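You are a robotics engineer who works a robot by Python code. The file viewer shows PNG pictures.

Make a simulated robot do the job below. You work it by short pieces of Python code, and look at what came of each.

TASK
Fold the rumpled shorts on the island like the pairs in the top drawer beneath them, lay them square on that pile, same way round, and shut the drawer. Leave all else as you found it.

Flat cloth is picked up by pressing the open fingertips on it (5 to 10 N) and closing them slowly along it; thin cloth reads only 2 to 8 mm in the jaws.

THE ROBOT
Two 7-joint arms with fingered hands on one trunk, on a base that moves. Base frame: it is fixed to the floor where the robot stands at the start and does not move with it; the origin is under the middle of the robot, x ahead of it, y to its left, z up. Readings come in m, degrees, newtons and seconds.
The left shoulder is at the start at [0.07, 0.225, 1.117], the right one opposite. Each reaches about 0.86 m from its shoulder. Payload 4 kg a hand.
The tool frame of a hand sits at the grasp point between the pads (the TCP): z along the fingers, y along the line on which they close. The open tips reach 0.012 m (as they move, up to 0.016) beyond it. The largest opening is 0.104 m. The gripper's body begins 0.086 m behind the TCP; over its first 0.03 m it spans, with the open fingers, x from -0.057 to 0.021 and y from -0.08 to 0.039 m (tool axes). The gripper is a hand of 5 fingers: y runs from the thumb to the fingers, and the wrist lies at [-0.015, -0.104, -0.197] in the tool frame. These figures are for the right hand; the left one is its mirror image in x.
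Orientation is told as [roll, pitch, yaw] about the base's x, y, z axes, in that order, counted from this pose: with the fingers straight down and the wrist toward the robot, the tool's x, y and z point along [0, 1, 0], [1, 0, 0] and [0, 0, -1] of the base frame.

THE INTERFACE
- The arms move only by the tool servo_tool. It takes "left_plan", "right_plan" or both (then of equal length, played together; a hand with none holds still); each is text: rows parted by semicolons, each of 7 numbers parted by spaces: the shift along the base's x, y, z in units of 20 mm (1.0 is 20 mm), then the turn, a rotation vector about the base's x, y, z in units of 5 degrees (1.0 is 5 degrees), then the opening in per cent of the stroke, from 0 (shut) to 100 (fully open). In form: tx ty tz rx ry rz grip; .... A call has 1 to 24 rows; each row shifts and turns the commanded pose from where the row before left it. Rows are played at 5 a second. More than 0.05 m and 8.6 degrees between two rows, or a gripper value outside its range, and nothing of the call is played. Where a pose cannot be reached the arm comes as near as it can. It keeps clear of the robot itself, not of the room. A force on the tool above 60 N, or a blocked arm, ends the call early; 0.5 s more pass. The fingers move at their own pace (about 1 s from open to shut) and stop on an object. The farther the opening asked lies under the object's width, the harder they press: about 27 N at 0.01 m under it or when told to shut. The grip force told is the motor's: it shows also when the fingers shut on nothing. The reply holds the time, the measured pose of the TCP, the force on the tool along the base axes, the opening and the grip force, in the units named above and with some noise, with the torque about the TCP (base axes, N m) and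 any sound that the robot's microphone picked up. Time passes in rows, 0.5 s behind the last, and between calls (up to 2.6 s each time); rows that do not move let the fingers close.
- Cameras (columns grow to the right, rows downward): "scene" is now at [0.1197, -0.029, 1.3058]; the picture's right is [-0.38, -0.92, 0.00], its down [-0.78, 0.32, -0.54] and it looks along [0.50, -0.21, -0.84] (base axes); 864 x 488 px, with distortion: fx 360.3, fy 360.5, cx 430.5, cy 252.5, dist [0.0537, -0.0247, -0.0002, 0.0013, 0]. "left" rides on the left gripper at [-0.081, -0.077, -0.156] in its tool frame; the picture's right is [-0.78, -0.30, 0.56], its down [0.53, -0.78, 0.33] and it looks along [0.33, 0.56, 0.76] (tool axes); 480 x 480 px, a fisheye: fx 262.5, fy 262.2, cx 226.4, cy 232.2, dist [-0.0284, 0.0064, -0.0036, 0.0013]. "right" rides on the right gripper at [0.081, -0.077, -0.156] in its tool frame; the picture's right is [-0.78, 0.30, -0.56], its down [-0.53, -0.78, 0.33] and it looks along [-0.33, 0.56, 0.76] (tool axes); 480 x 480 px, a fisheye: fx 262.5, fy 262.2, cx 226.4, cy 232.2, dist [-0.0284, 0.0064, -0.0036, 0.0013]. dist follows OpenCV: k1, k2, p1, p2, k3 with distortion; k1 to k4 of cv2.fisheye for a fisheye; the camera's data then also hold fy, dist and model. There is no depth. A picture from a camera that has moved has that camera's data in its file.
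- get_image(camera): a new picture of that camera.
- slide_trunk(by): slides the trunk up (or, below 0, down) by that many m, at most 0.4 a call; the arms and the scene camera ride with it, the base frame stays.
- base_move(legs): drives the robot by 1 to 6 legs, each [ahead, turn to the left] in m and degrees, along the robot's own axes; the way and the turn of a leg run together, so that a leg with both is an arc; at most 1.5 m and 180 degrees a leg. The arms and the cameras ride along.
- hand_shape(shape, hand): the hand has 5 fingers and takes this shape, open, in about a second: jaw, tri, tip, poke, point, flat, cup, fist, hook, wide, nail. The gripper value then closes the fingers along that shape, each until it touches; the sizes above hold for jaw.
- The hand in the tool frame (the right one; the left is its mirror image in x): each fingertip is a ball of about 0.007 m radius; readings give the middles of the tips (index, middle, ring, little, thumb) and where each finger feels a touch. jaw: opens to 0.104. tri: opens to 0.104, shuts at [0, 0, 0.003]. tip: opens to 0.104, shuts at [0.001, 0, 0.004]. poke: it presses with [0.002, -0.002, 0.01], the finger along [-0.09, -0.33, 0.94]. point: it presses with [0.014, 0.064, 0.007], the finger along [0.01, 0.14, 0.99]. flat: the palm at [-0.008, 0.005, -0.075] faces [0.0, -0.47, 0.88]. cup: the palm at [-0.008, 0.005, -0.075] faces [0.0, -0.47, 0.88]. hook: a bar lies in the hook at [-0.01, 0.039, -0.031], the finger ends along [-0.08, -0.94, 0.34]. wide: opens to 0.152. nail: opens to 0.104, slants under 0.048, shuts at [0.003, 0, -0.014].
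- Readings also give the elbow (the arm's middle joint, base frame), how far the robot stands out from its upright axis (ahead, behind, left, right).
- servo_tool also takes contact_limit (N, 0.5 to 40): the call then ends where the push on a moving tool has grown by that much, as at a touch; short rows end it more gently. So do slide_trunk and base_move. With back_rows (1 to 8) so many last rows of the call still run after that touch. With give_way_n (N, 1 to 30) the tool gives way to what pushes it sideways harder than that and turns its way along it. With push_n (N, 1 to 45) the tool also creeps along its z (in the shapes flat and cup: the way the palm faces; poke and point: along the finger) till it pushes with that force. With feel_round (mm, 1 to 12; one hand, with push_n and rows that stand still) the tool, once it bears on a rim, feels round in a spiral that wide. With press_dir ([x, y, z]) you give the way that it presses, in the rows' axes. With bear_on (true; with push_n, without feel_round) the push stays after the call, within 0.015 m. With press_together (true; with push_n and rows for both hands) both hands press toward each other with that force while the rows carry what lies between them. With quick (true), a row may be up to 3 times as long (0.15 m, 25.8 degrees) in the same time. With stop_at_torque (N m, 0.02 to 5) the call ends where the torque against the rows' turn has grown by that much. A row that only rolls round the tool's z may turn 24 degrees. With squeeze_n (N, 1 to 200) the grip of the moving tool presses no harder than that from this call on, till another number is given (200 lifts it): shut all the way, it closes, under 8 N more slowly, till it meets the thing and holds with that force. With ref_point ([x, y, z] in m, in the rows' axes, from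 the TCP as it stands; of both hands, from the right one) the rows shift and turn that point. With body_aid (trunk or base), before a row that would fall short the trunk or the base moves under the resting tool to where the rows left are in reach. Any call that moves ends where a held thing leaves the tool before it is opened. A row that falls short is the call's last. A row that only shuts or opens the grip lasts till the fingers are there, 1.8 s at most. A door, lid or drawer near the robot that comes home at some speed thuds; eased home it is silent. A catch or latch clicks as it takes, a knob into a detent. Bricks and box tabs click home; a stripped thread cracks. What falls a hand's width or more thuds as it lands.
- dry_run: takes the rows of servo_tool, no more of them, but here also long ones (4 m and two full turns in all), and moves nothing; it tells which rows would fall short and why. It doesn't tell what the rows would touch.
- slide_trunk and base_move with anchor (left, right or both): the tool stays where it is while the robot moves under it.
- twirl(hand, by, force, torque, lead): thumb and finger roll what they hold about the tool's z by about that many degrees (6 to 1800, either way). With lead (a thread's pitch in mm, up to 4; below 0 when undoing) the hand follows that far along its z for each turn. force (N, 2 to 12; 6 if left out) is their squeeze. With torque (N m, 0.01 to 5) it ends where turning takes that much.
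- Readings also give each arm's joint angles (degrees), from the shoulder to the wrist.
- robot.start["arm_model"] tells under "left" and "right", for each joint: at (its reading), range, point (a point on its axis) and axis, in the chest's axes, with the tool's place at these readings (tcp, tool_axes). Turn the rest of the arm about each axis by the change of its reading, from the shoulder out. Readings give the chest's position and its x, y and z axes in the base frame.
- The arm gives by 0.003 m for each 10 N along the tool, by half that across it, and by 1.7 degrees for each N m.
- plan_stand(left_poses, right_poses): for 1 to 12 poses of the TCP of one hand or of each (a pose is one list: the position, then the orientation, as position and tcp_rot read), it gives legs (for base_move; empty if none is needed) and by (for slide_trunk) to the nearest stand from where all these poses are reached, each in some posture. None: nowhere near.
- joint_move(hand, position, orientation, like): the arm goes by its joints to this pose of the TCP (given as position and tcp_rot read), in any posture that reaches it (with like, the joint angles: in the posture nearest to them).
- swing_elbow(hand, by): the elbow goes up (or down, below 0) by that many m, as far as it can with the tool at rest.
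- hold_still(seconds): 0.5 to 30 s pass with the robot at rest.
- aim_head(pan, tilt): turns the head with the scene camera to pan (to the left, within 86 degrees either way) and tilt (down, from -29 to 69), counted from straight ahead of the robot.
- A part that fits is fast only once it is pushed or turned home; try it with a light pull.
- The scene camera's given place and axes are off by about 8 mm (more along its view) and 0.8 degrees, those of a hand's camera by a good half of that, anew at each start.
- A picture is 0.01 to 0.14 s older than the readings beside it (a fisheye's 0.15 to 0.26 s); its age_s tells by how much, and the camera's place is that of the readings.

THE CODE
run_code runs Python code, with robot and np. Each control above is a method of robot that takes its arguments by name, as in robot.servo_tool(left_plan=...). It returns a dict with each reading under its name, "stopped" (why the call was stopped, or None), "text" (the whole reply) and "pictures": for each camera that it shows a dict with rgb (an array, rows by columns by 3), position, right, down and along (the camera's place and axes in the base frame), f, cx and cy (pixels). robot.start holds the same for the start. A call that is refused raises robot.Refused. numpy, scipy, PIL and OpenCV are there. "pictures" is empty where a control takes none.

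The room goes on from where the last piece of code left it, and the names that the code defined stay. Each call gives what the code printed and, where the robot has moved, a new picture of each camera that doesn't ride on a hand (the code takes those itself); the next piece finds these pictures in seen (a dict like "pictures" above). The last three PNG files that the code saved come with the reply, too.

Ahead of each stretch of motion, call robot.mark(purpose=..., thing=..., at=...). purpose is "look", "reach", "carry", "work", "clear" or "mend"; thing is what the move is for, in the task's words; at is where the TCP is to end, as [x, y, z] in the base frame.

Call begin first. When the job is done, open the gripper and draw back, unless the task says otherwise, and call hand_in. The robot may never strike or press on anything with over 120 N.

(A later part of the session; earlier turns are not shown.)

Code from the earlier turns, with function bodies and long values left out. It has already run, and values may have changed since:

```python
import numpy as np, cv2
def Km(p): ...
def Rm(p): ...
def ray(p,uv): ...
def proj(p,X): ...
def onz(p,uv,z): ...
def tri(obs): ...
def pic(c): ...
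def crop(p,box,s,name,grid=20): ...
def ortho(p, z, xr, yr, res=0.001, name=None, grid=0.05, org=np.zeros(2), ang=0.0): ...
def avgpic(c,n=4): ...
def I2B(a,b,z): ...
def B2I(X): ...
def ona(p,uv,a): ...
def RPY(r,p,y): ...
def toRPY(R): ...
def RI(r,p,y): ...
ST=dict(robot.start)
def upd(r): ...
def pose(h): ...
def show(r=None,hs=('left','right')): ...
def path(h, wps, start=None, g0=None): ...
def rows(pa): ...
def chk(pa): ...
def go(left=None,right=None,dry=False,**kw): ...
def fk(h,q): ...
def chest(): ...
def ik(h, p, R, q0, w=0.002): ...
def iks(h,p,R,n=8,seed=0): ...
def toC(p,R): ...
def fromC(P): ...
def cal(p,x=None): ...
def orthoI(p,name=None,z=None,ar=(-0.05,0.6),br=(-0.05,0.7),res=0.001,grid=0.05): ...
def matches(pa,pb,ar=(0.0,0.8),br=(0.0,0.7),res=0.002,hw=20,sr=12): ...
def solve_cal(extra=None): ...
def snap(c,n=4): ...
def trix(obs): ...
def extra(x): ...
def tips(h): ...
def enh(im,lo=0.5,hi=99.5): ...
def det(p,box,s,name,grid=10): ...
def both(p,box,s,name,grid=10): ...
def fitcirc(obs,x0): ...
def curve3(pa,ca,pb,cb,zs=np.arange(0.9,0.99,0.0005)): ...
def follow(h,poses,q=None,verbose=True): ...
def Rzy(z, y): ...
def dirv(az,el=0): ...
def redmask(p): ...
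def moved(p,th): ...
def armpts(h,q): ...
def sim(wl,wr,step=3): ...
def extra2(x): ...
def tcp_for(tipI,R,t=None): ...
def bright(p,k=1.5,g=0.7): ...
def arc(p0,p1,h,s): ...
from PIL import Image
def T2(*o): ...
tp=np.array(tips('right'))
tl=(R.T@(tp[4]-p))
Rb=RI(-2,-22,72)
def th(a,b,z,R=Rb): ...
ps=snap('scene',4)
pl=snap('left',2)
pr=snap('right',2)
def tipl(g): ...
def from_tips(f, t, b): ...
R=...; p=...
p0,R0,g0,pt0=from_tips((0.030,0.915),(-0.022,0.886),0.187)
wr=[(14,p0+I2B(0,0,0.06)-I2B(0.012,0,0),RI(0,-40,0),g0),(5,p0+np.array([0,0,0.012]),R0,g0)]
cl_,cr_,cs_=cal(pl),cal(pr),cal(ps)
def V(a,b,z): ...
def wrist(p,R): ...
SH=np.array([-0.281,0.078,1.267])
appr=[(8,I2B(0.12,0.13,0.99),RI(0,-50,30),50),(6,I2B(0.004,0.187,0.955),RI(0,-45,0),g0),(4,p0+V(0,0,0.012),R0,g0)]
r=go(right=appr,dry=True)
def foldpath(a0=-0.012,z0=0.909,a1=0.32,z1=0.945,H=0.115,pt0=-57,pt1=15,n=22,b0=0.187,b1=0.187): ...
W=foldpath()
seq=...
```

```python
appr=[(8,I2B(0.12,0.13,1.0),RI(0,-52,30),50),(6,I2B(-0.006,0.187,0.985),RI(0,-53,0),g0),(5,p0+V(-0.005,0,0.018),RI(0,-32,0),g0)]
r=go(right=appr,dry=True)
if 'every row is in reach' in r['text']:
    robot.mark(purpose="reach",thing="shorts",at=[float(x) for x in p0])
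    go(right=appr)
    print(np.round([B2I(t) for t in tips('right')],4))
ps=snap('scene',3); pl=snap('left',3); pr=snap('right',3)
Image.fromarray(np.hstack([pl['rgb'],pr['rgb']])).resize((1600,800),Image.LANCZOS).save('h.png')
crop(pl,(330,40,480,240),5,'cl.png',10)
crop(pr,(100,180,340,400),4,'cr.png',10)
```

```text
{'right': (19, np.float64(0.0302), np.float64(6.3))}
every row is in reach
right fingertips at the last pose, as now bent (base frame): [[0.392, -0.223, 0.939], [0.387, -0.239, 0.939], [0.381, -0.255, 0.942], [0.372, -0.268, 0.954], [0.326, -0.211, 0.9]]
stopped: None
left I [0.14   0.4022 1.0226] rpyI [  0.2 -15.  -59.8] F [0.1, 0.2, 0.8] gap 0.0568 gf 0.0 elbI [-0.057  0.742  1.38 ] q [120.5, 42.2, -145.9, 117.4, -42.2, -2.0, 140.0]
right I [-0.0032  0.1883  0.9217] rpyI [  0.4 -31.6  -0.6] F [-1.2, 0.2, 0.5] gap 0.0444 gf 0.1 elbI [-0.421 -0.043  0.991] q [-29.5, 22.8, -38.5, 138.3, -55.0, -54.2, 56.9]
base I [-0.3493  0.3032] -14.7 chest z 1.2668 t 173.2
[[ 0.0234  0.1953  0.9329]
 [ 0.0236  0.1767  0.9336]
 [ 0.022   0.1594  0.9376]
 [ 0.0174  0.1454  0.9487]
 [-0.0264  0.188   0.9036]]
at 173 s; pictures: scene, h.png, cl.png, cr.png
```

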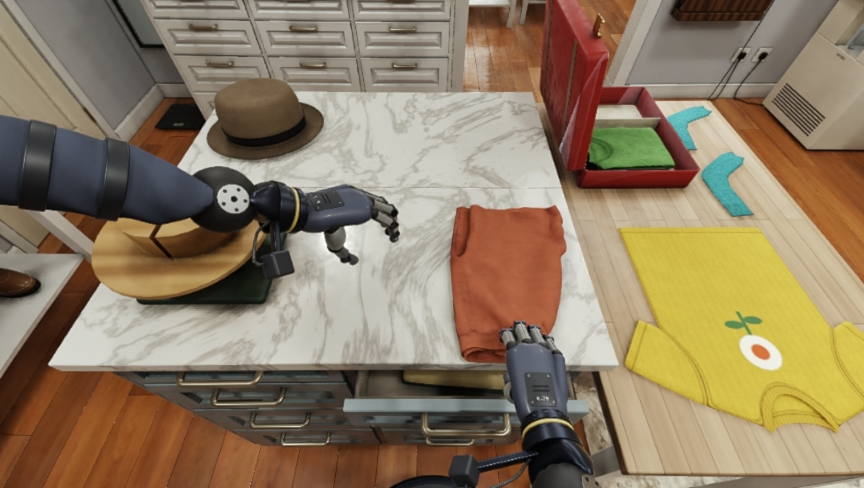

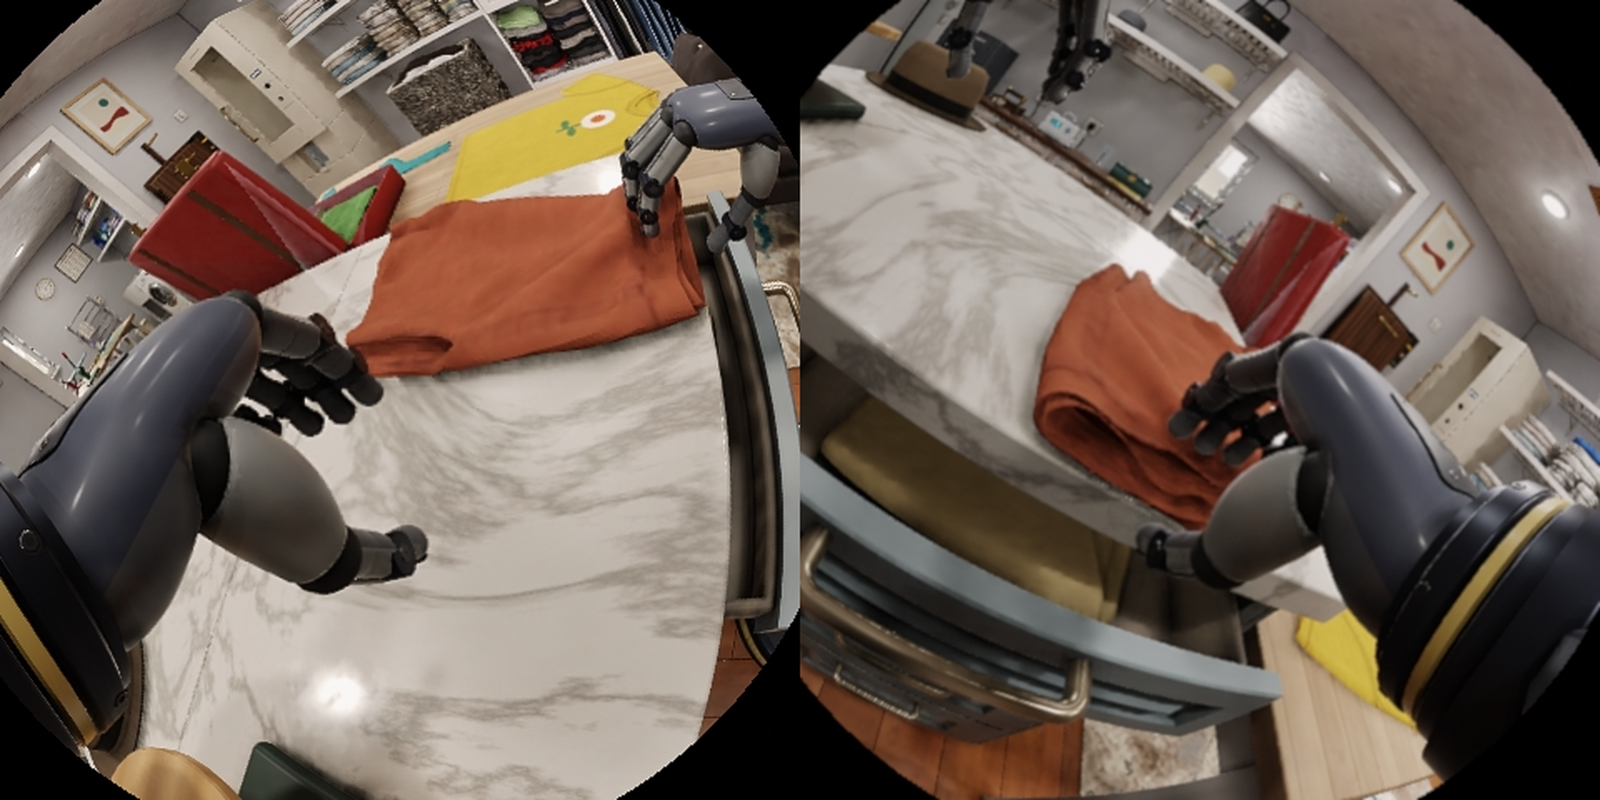

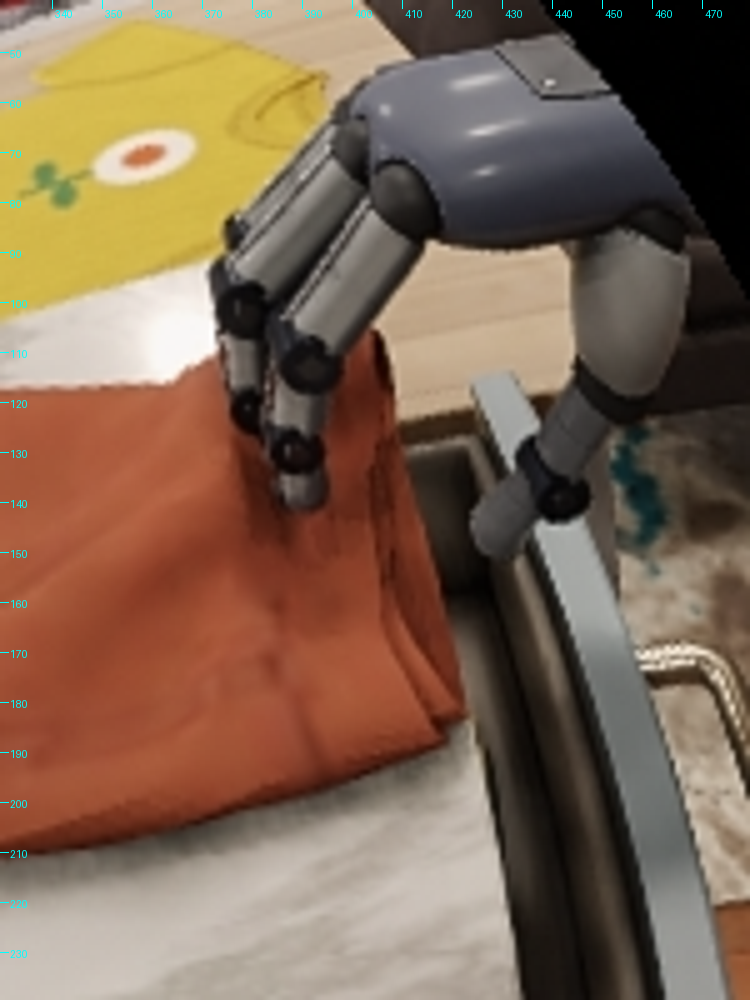

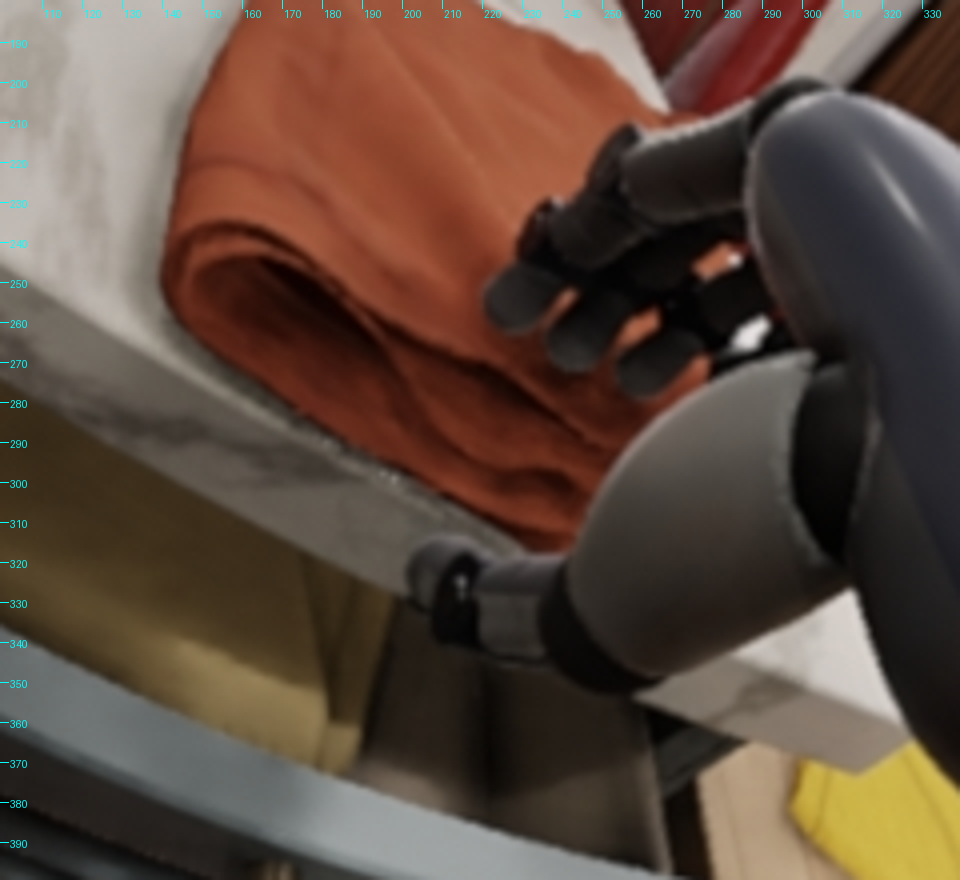

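```python
go(right=[(2,p0+V(0.002,0,0.007),R0,g0),(4,p0+V(0.002,0,-0.005),R0,g0)],contact_limit=5)
print(np.round([B2I(t) for t in tips('right')],4)); print(ST.get('right_touch'))
print(ST['text'][:1500])
pl=snap('left',3); pr=snap('right',3)
crop(pl,(330,40,480,240),5,'cl.png',10)
crop(pr,(100,180,340,400),4,'cr.png',10)
```

```text
stopped: None
left I [0.1398 0.4022 1.0226] rpyI [  0.2 -15.  -59.8] F [-0.2, 0.8, 0.5] gap 0.0568 gf 0.1 elbI [-0.06   0.744  1.381] q [120.3, 42.2, -145.8, 117.4, -42.3, -2.1, 140.0]
right I [0.0052 0.1867 0.9018] rpyI [ -0.2 -30.4   0.2] F [-0.8, -0.4, 2.7] gap 0.0447 gf 0.1 elbI [-0.407 -0.041  0.988] q [-27.3, 23.3, -37.9, 134.6, -52.9, -53.4, 58.0]
base I [-0.3493  0.3032] -14.7 chest z 1.2686 t 174.8
[[ 0.032   0.1941  0.9124]
 [ 0.0326  0.1766  0.9129]
 [ 0.031   0.1582  0.9175]
 [ 0.0267  0.1442  0.9287]
 [-0.0184  0.1861  0.8842]]
[[0.0094, 0.0127, 0.0121], None, None, None, None]
clock: 174.8
left_position: [0.5501, -0.0487, 1.0226]
left_tcp_rot: [0.2, -15.0, -74.8]
left_force: [-0.2, 0.8, 0.5]
left_ft_torque: [0.03, 0.0, -0.01]
left_finger_gap: 0.0568
left_grasp_force: 0.1
left_shape: jaw
left_fingertips: [[-0.0059, 0.035, 0.0039], [0.0116, 0.0345, 0.0041], [0.0269, 0.0372, 0.0005], [0.0433, 0.0379, -0.0121], [0.0, -0.0362, 0.0036]]
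left_joint angles: [120.3, 42.2, -145.8, 117.4, -42.3, -2.1, 140.0]
left_elbow: [0.4452, 0.3328, 1.3814]
right_position: [0.3643, -0.222, 0.9018]
right_tcp_rot: [-0.2, -30.4, -14.8]
right_force: [-0.8, -0.4, 2.7]
right_ft_torque: [-0.05, -0.09, 0.0]
right_finger_gap: 0.0447
right_grasp_force: 0.1
right_shape: jaw
right_fingertips: [[0.0073, 0.0285, 0.0044], [-0.0102, 0.0293, 0.0043], [-0.0286, 0.0301, -0.0004], [-0.0426, 0.0321, -0.0122], [-0.0005, -0.0292, 0.0033]]
right_joint angles: [-27.3, 23.3, -37.9, 134.6, -52.9, -53.4, 58.0]
right_elbow: [-0.0928, -0.3353, 0.9884]
right joints allow a turn about the tool's z of: [50.0, -310.0]
trunk travel left (down, up): [-0.763, 0.177]
robot x, y, heading: [0.0521, -0.0177, -14.7]
stands out: [0.555, 0.27, 0.518, 0.419]
chest position: [0.0484, -0.0187, 1.2686]
chest axes: [[0.9669, -0.2552, 0.0001], [0.2552, 0.9669, 0.0], [-0.0001, 0.0, 1.0]]
head pan, tilt: [0.0, 52.0]
at 175 s; pictures: scene, cl.png, cr.png
```

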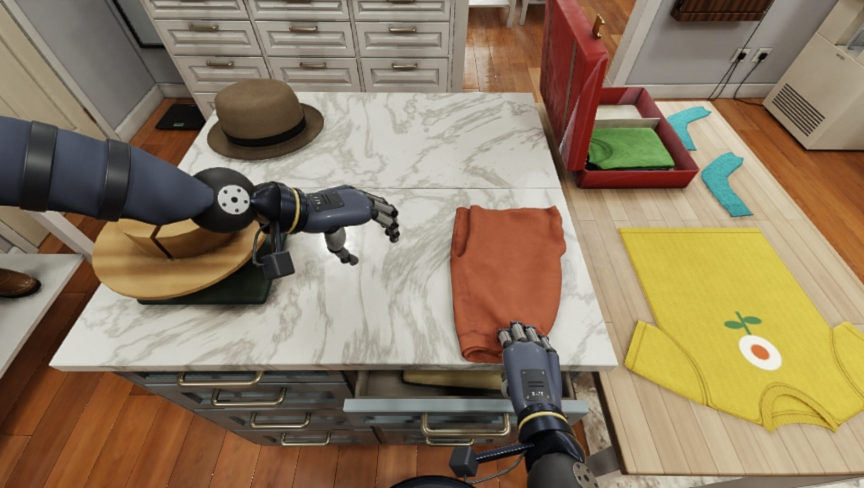

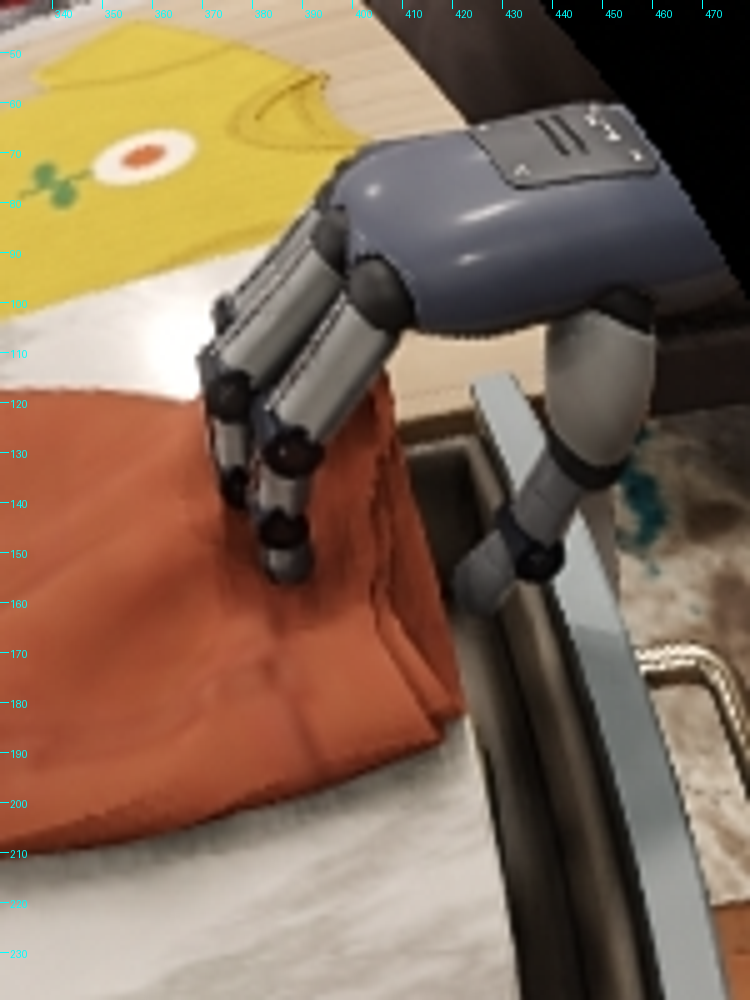

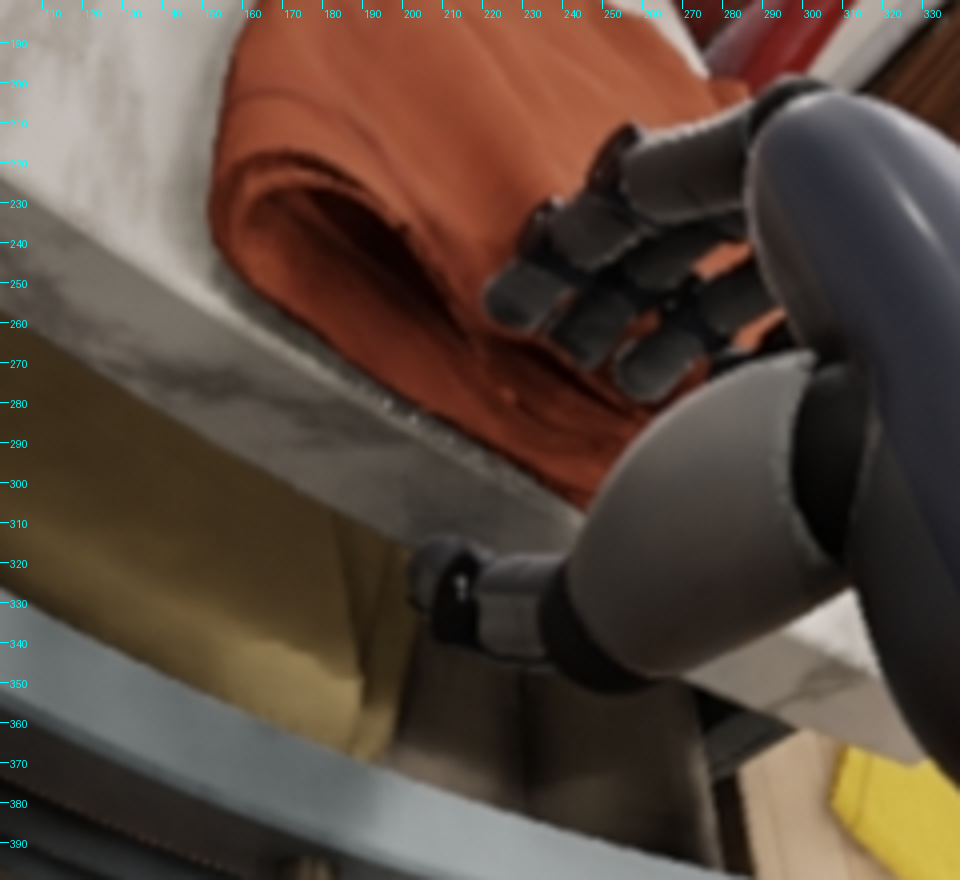

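```python
wr=[]
n=8
for i in range(1,n+1):
    s=i/n
    f=(0.032+(-0.001-0.032)*s,0.9103); t=(-0.0195,0.884+0.001*s)
    p,R,g,pt=from_tips(f,t,0.187); wr.append((1,p,R,g)); print(np.round(B2I(p),4),round(g,1),round(pt,1))
r=go(right=wr,dry=True)
if 'every row is in reach' in r['text']:
    robot.mark(purpose="work",thing="shorts",at=[float(x) for x in wr[-1][1]])
    go(right=wr)
    print(np.round([B2I(t) for t in tips('right')],4)); print(ST.get('right_touch'))
ps=snap('scene',3); pl=snap('left',3); pr=snap('right',3)
crop(pl,(330,40,480,240),5,'cl.png',10)
crop(pr,(100,180,340,400),4,'cr.png',10)
orthoI(cal(ps),'o.png',0.915,(-0.1,0.4),(0.0,0.35),0.0005)
```

```text
[0.0029 0.187  0.9005] 37.6 -30.0
[0.0007 0.187  0.9005] 34.1 -32.2
[-0.0015  0.187   0.9005] 30.7 -34.7
[-0.0038  0.187   0.9005] 27.4 -37.7
[-0.006   0.187   0.9004] 24.2 -41.2
[-0.0083  0.187   0.9003] 21.1 -45.2
[-0.0106  0.187   0.9002] 18.3 -50.0
[-0.0129  0.187   0.9   ] 15.7 -55.7
{'right': (8, np.float64(0.0027), np.float64(5.6))}
every row is in reach
right fingertips at the last pose, as now bent (base frame): [[0.368, -0.217, 0.92], [0.364, -0.234, 0.921], [0.356, -0.249, 0.923], [0.344, -0.26, 0.931], [0.333, -0.214, 0.872]]
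stopped: None
left I [0.1397 0.4023 1.0227] rpyI [  0.2 -15.  -59.8] F [-0.4, -0.1, 0.7] gap 0.0568 gf 0.0 elbI [-0.06   0.744  1.381] q [120.3, 42.2, -145.8, 117.4, -42.3, -2.1, 140.0]
right I [-0.0107  0.1861  0.9011] rpyI [ -0.1 -55.8   0.4] F [1.8, 0.6, 4.5] gap 0.0189 gf 16.3 elbI [-0.431 -0.059  1.006] q [-32.3, 26.3, -41.7, 119.0, -108.1, -50.6, 107.5]
base I [-0.3493  0.3032] -14.7 chest z 1.2685 t 176.9
[[ 0.0006  0.1912  0.9133]
 [ 0.0018  0.1749  0.9132]
 [-0.0021  0.1581  0.9136]
 [-0.0111  0.1433  0.9205]
 [-0.0132  0.1874  0.9012]]
[[0.0094, 0.0127, 0.0121], None, None, None, None]
at 177 s; pictures: scene, cl.png, cr.png, o.png
```

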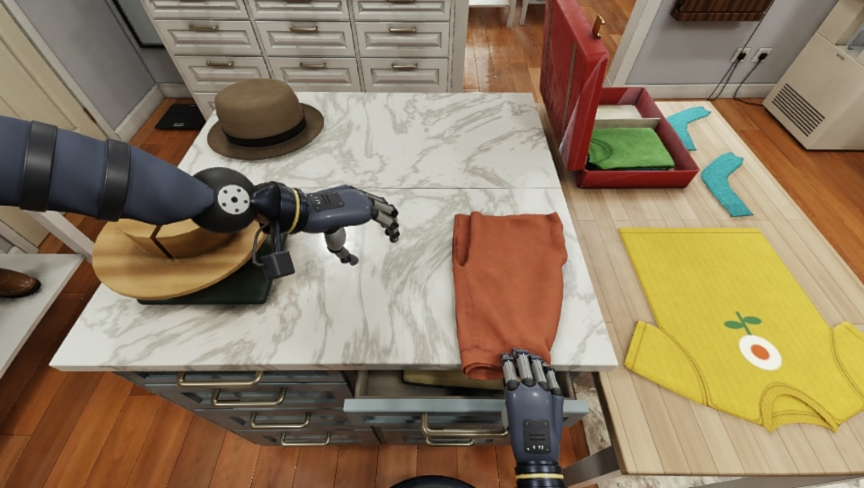

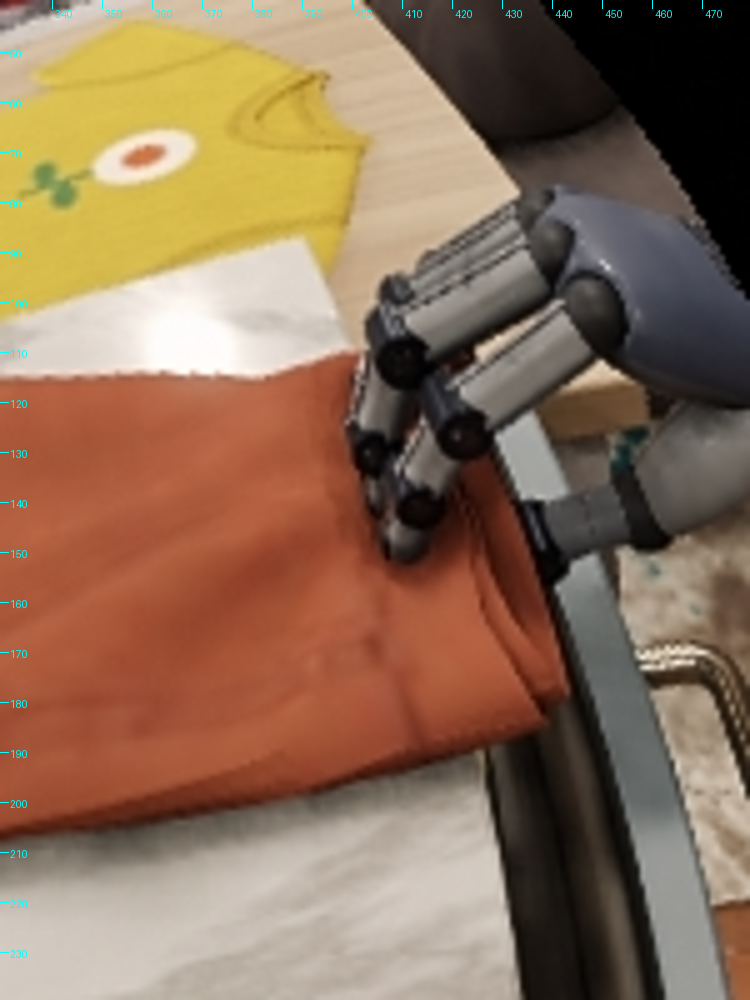

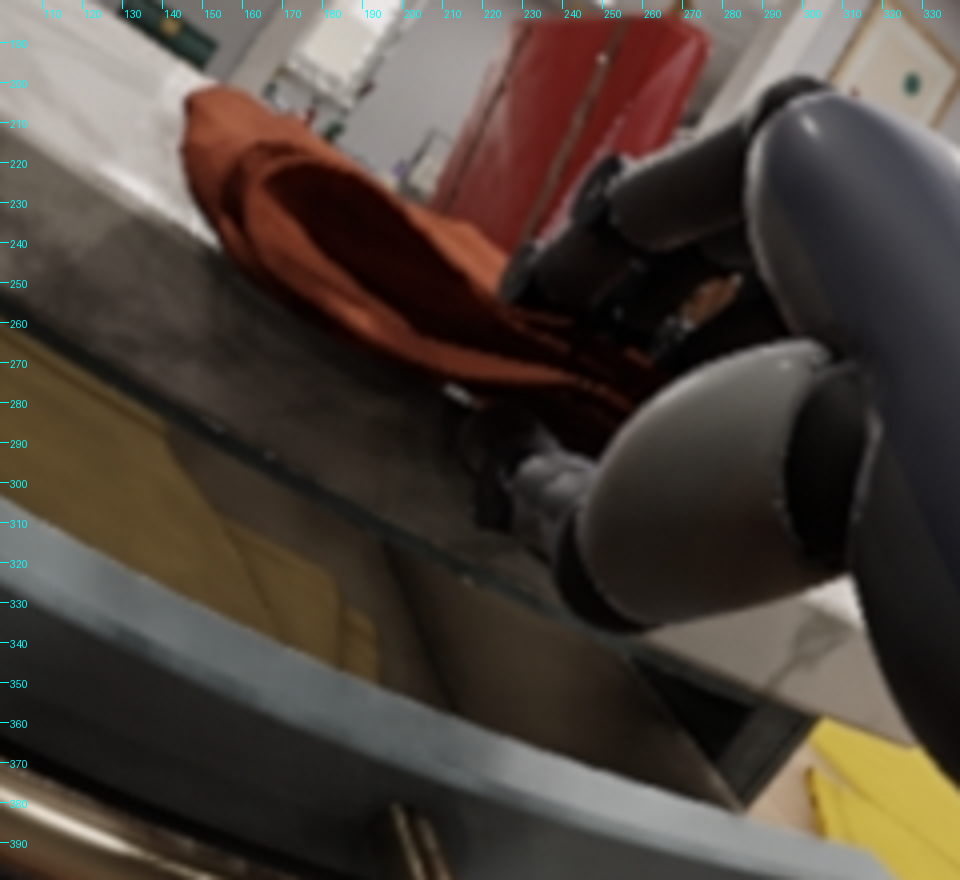

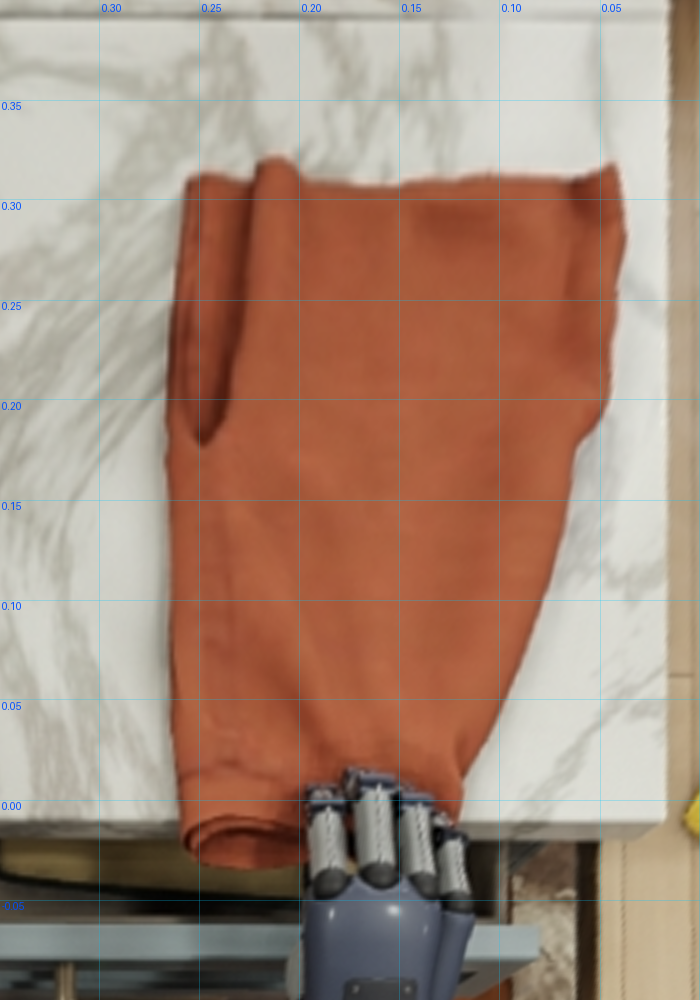

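```python
W=foldpath(a0=-0.011,z0=0.911,a1=0.335,z1=0.945,H=0.12,pt0=-56,pt1=15,n=22,b0=0.186,b1=0.187)
wr=[(3,I2B(-0.011,0.186,0.910),RI(0,-56,0),0),(1,I2B(-0.011,0.186,0.911),RI(0,-56,0),0)]+W[:9]
r=go(right=wr,dry=True)
r2=go(right=[(1,I2B(-0.011,0.186,0.911),RI(0,-56,0),0)]+W,dry=True)
if 'every row is in reach' in r['text']:
    robot.mark(purpose="work",thing="shorts",at=[float(x) for x in W[-1][1]])
    go(right=wr)
    print(np.round([B2I(t) for t in tips('right')],4))
ps=snap('scene',3); pl=snap('left',3); pr=snap('right',3)
Image.fromarray(np.hstack([pl['rgb'],pr['rgb']])).resize((1600,800),Image.LANCZOS).save('h.png')
crop(pl,(190,20,450,250),5,'cl.png',10)
```

```text
{'right': (13, np.float64(0.0231), np.float64(6.5))}
every row is in reach
right fingertips at the last pose, as now bent (base frame): [[0.489, -0.25, 1.042], [0.485, -0.266, 1.042], [0.477, -0.281, 1.043], [0.467, -0.294, 1.053], [0.472, -0.25, 1.035]]
{'right': (23, np.float64(0.0231), np.float64(8.6))}
every row is in reach
right fingertips at the last pose, as now bent (base frame): [[0.697, -0.305, 0.935], [0.693, -0.321, 0.934], [0.688, -0.337, 0.938], [0.688, -0.352, 0.949], [0.681, -0.305, 0.944]]
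stopped: None
left I [0.1391 0.4024 1.0227] rpyI [  0.3 -15.  -59.9] F [0.1, -0.3, -0.5] gap 0.0568 gf 0.1 elbI [-0.059  0.744  1.383] q [120.4, 42.3, -145.8, 117.4, -42.3, -2.0, 140.0]
right I [0.1194 0.1876 1.0353] rpyI [  0.3 -39.9  -0.1] F [0.3, 0.5, -1.3] gap 0.0052 gf 26.7 elbI [-0.283  0.002  0.947] q [-3.4, 15.0, -32.2, 139.2, -33.0, -64.3, 36.5]
base I [-0.3493  0.3032] -14.7 chest z 1.2685 t 180.2
[[0.1327 0.1974 1.0391]
 [0.1309 0.1768 1.0398]
 [0.1225 0.1596 1.0385]
 [0.1172 0.1449 1.0486]
 [0.1188 0.1909 1.0332]]
at 182 s; pictures: scene, h.png, cl.png
```

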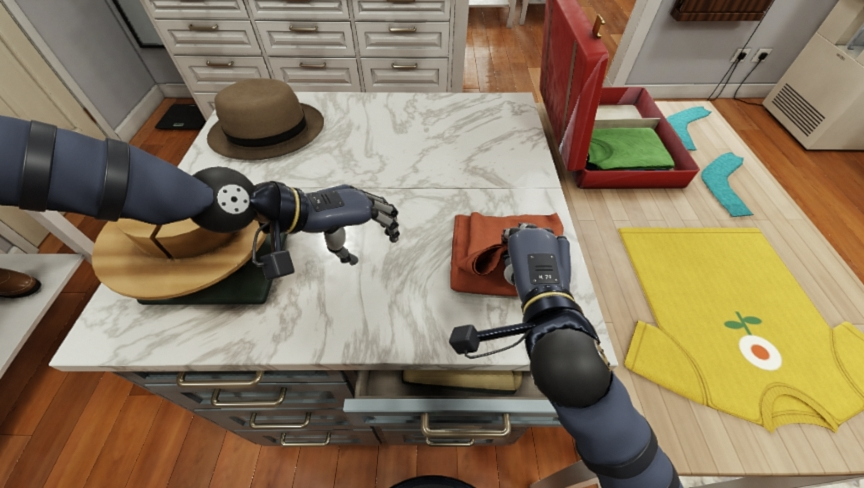

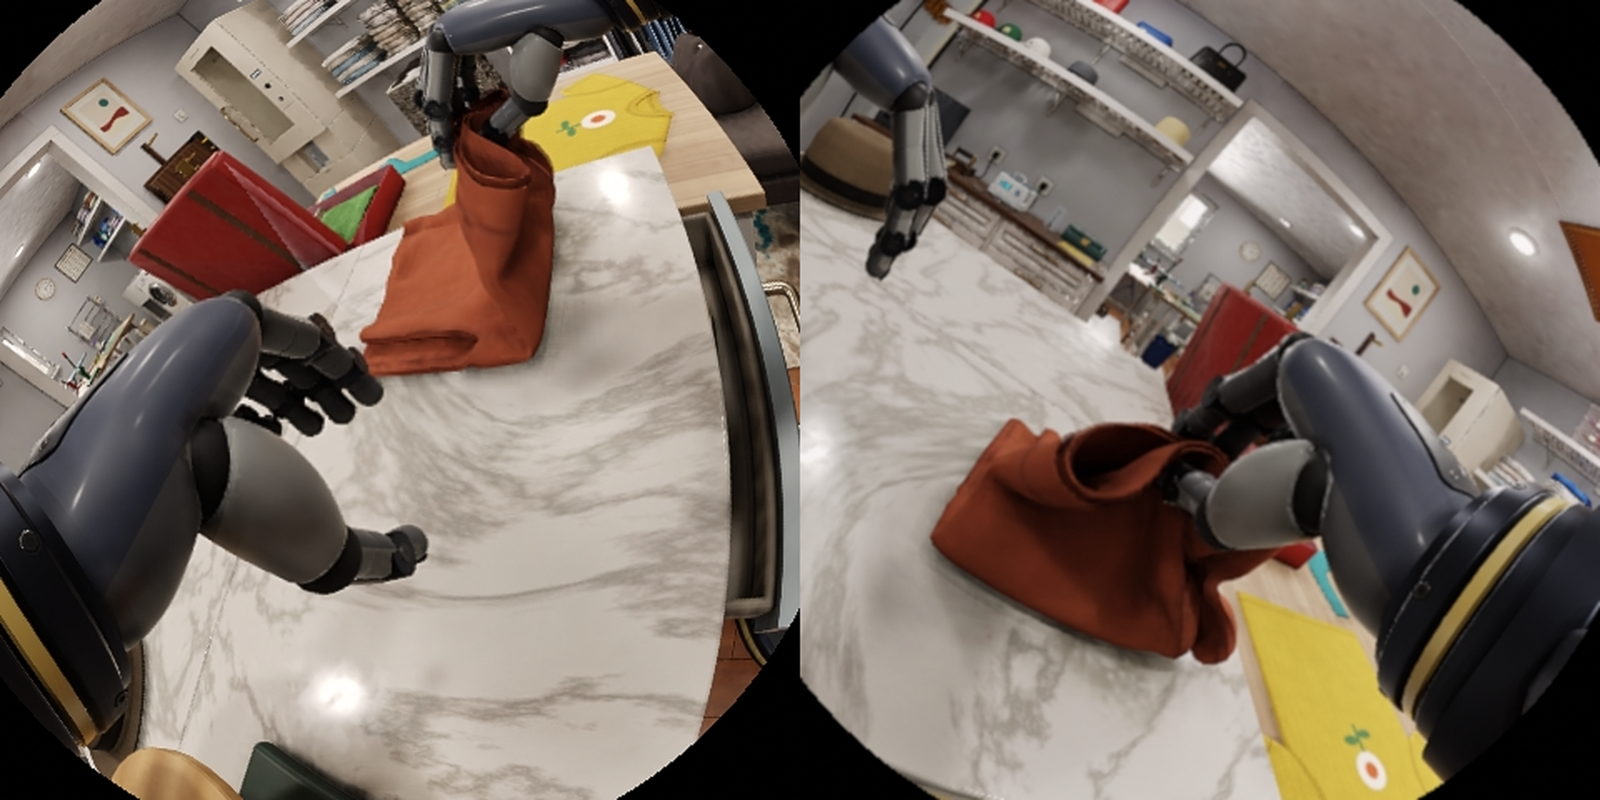

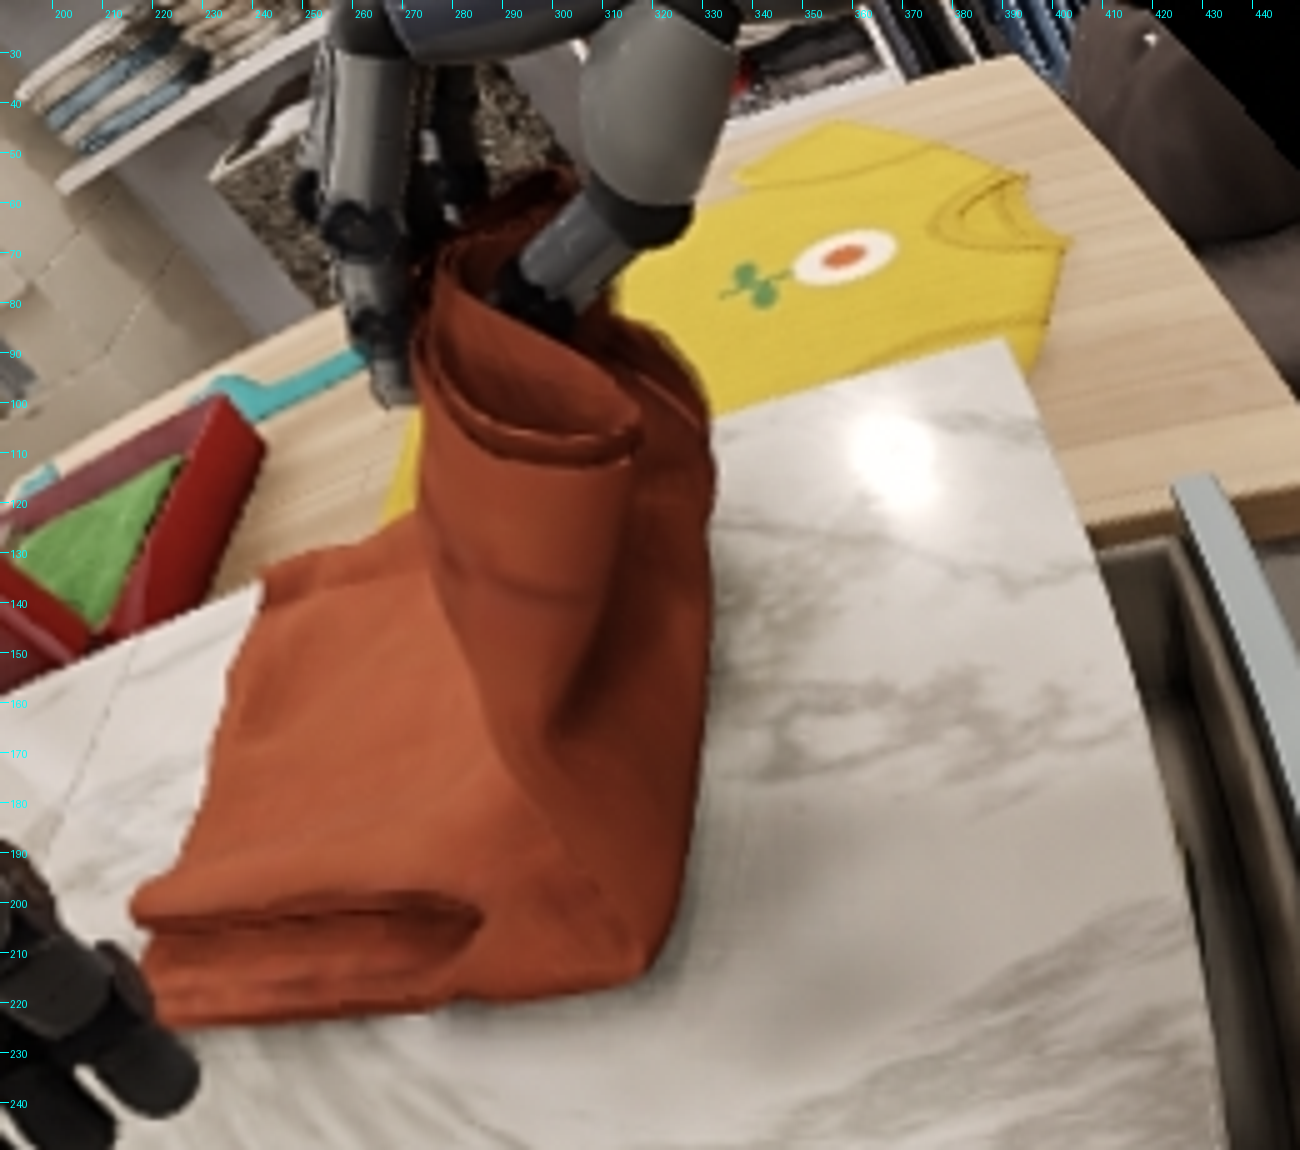

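```python
wr=[(3,I2B(0.155,0.187,1.062),RI(0,-29,0),0),(2,I2B(0.19,0.187,1.073),RI(0,-19,0),0),(2,I2B(0.23,0.187,1.064),RI(0,-8,0),0),(3,I2B(0.278,0.187,1.035),RI(0,5,0),0),(3,I2B(0.314,0.187,0.992),RI(0,14,0),0),(4,I2B(0.335,0.187,0.947),RI(0,18,0),0)]
r=go(right=wr,dry=True)
if 'every row is in reach' in r['text']:
    go(right=wr)
    print(np.round([B2I(t) for t in tips('right')],4))
ps=snap('scene',3); pl=snap('left',3); pr=snap('right',3)
Image.fromarray(np.hstack([pl['rgb'],pr['rgb']])).resize((1600,800),Image.LANCZOS).save('h.png')
crop(pl,(150,60,350,250),5,'cl.png',10)
orthoI(cal(pr),'or.png',0.92,(0.05,0.45),(0.0,0.35),0.0005)
```

```text
{'right': (17, np.float64(0.0207), np.float64(5.5))}
every row is in reach
right fingertips at the last pose, as now bent (base frame): [[0.695, -0.305, 0.935], [0.682, -0.32, 0.941], [0.677, -0.335, 0.945], [0.679, -0.35, 0.956], [0.684, -0.303, 0.945]]
stopped: None
left I [0.1392 0.4009 1.0225] rpyI [  0.1 -15.  -59.8] F [-0.7, -0.1, -0.5] gap 0.0568 gf 0.1 elbI [-0.059  0.744  1.383] q [120.4, 42.3, -145.8, 117.4, -42.2, -1.9, 140.0]
right I [0.3328 0.1871 0.9456] rpyI [-0.5 17.5 -0.1] F [0.7, 0.5, -0.1] gap 0.001 gf 27.1 elbI [0.011 0.054 1.112] q [59.4, 6.4, -37.1, 52.9, 26.7, -85.0, 24.4]
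base I [-0.3493  0.3032] -14.7 chest z 1.2682 t 186.3
[[0.3451 0.1924 0.9357]
 [0.3366 0.1753 0.9422]
 [0.3365 0.1596 0.9448]
 [0.3408 0.1457 0.9562]
 [0.3327 0.1922 0.9457]]
at 186 s; pictures: scene, h.png, cl.png, or.png
```

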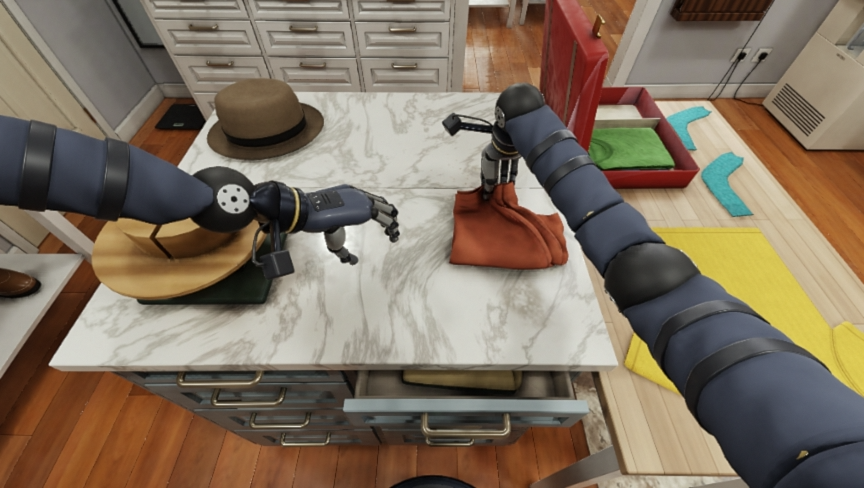

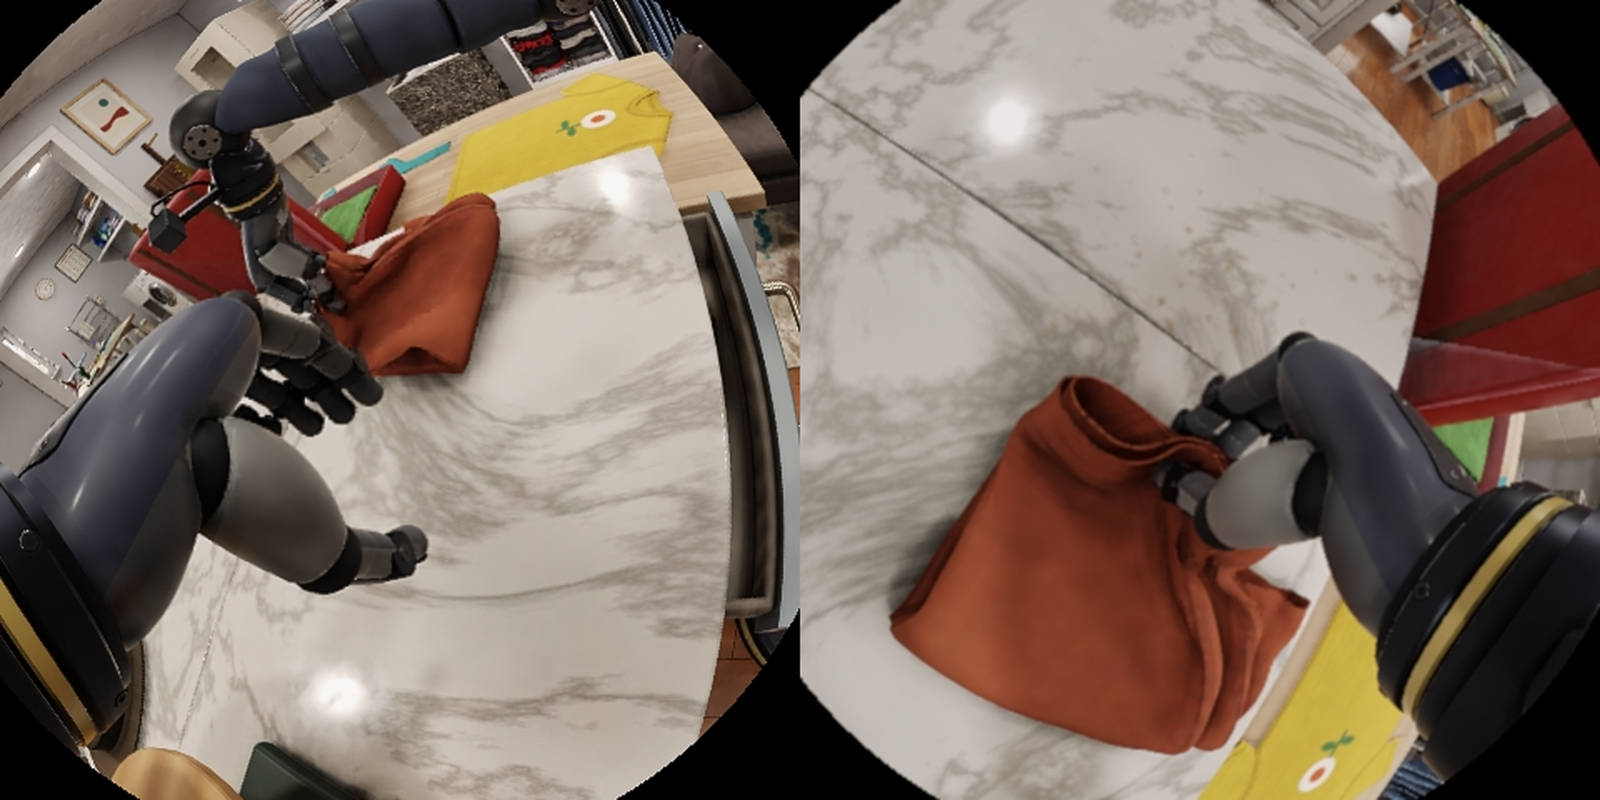

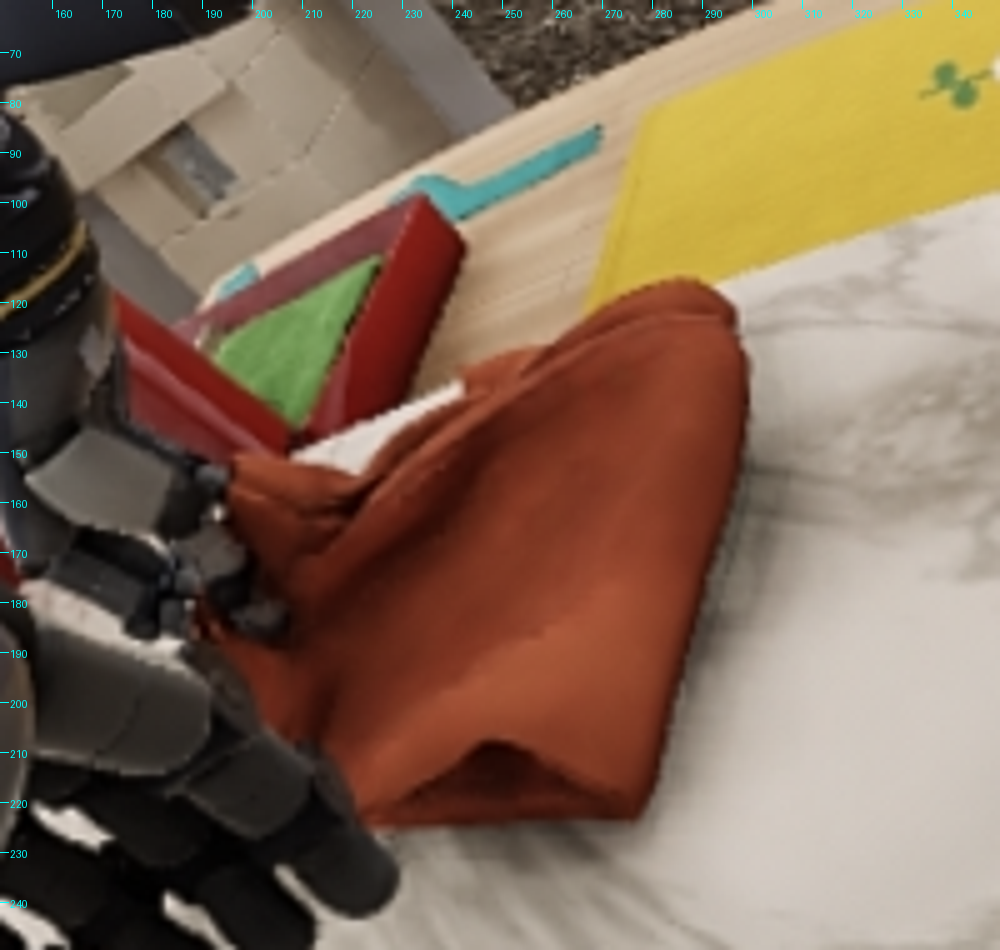

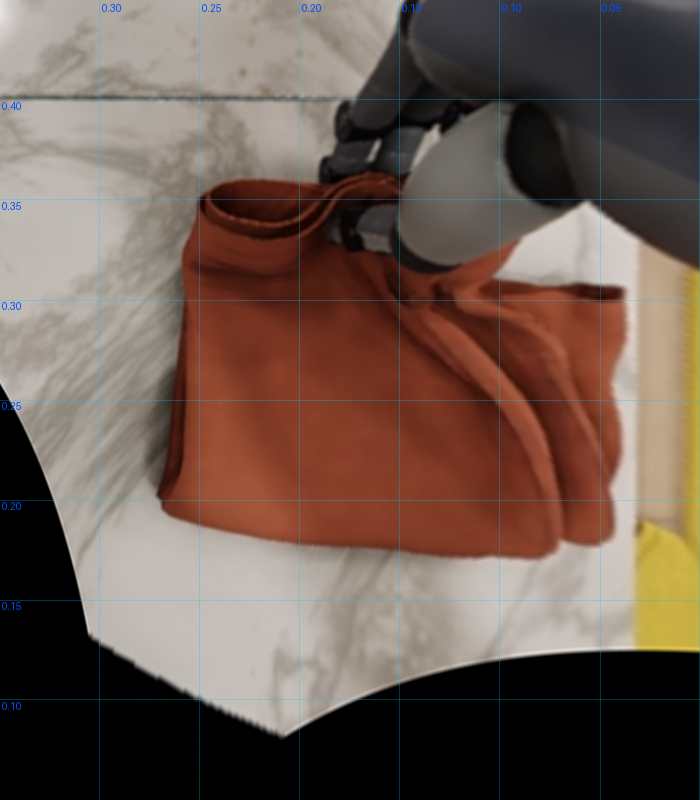

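```python
tgt=I2B(0.335,0.175,1.01)
wr=[(4,I2B(0.343,0.187,0.953),RI(0,14,0),70),(5,tgt,RI(0,0,4),70)]
r=go(right=wr,dry=True)
if 'every row is in reach' in r['text']:
    robot.mark(purpose="clear",thing="shorts",at=[float(x) for x in tgt])
    go(right=wr)
ps=snap('scene',4); pl=snap('left',3); pr=snap('right',3)
Image.fromarray(np.hstack([pl['rgb'],pr['rgb']])).resize((1600,800),Image.LANCZOS).save('h.png')
orthoI(cal(ps),'o.png',0.92,(0.1,0.45),(0.0,0.35),0.0004)
orthoI(cal(pr),'or.png',0.92,(0.1,0.45),(0.0,0.35),0.0004)
```

```text
{'right': (9, np.float64(0.0168), np.float64(2.9))}
every row is in reach
right fingertips at the last pose, as now bent (base frame): [[0.696, -0.317, 1.004], [0.683, -0.333, 1.008], [0.678, -0.348, 1.01], [0.677, -0.362, 1.022], [0.681, -0.315, 1.01]]
stopped: None
left I [0.1388 0.4008 1.0226] rpyI [  0.1 -15.  -59.8] F [-0.6, 0.7, -0.3] gap 0.0568 gf 0.0 elbI [-0.057  0.744  1.38 ] q [120.4, 42.3, -145.8, 117.4, -42.3, -1.9, 140.0]
right I [0.336  0.1737 1.0101] rpyI [0.3 0.4 4.1] F [-0.1, 0.3, 0.2] gap 0.0751 gf 0.1 elbI [-0.014  0.004  1.088] q [53.3, 14.9, -35.3, 77.6, 23.9, -82.7, 26.4]
base I [-0.3493  0.3032] -14.7 chest z 1.2681 t 188.5
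at 189 s; pictures: scene, h.png, o.png, or.png
```

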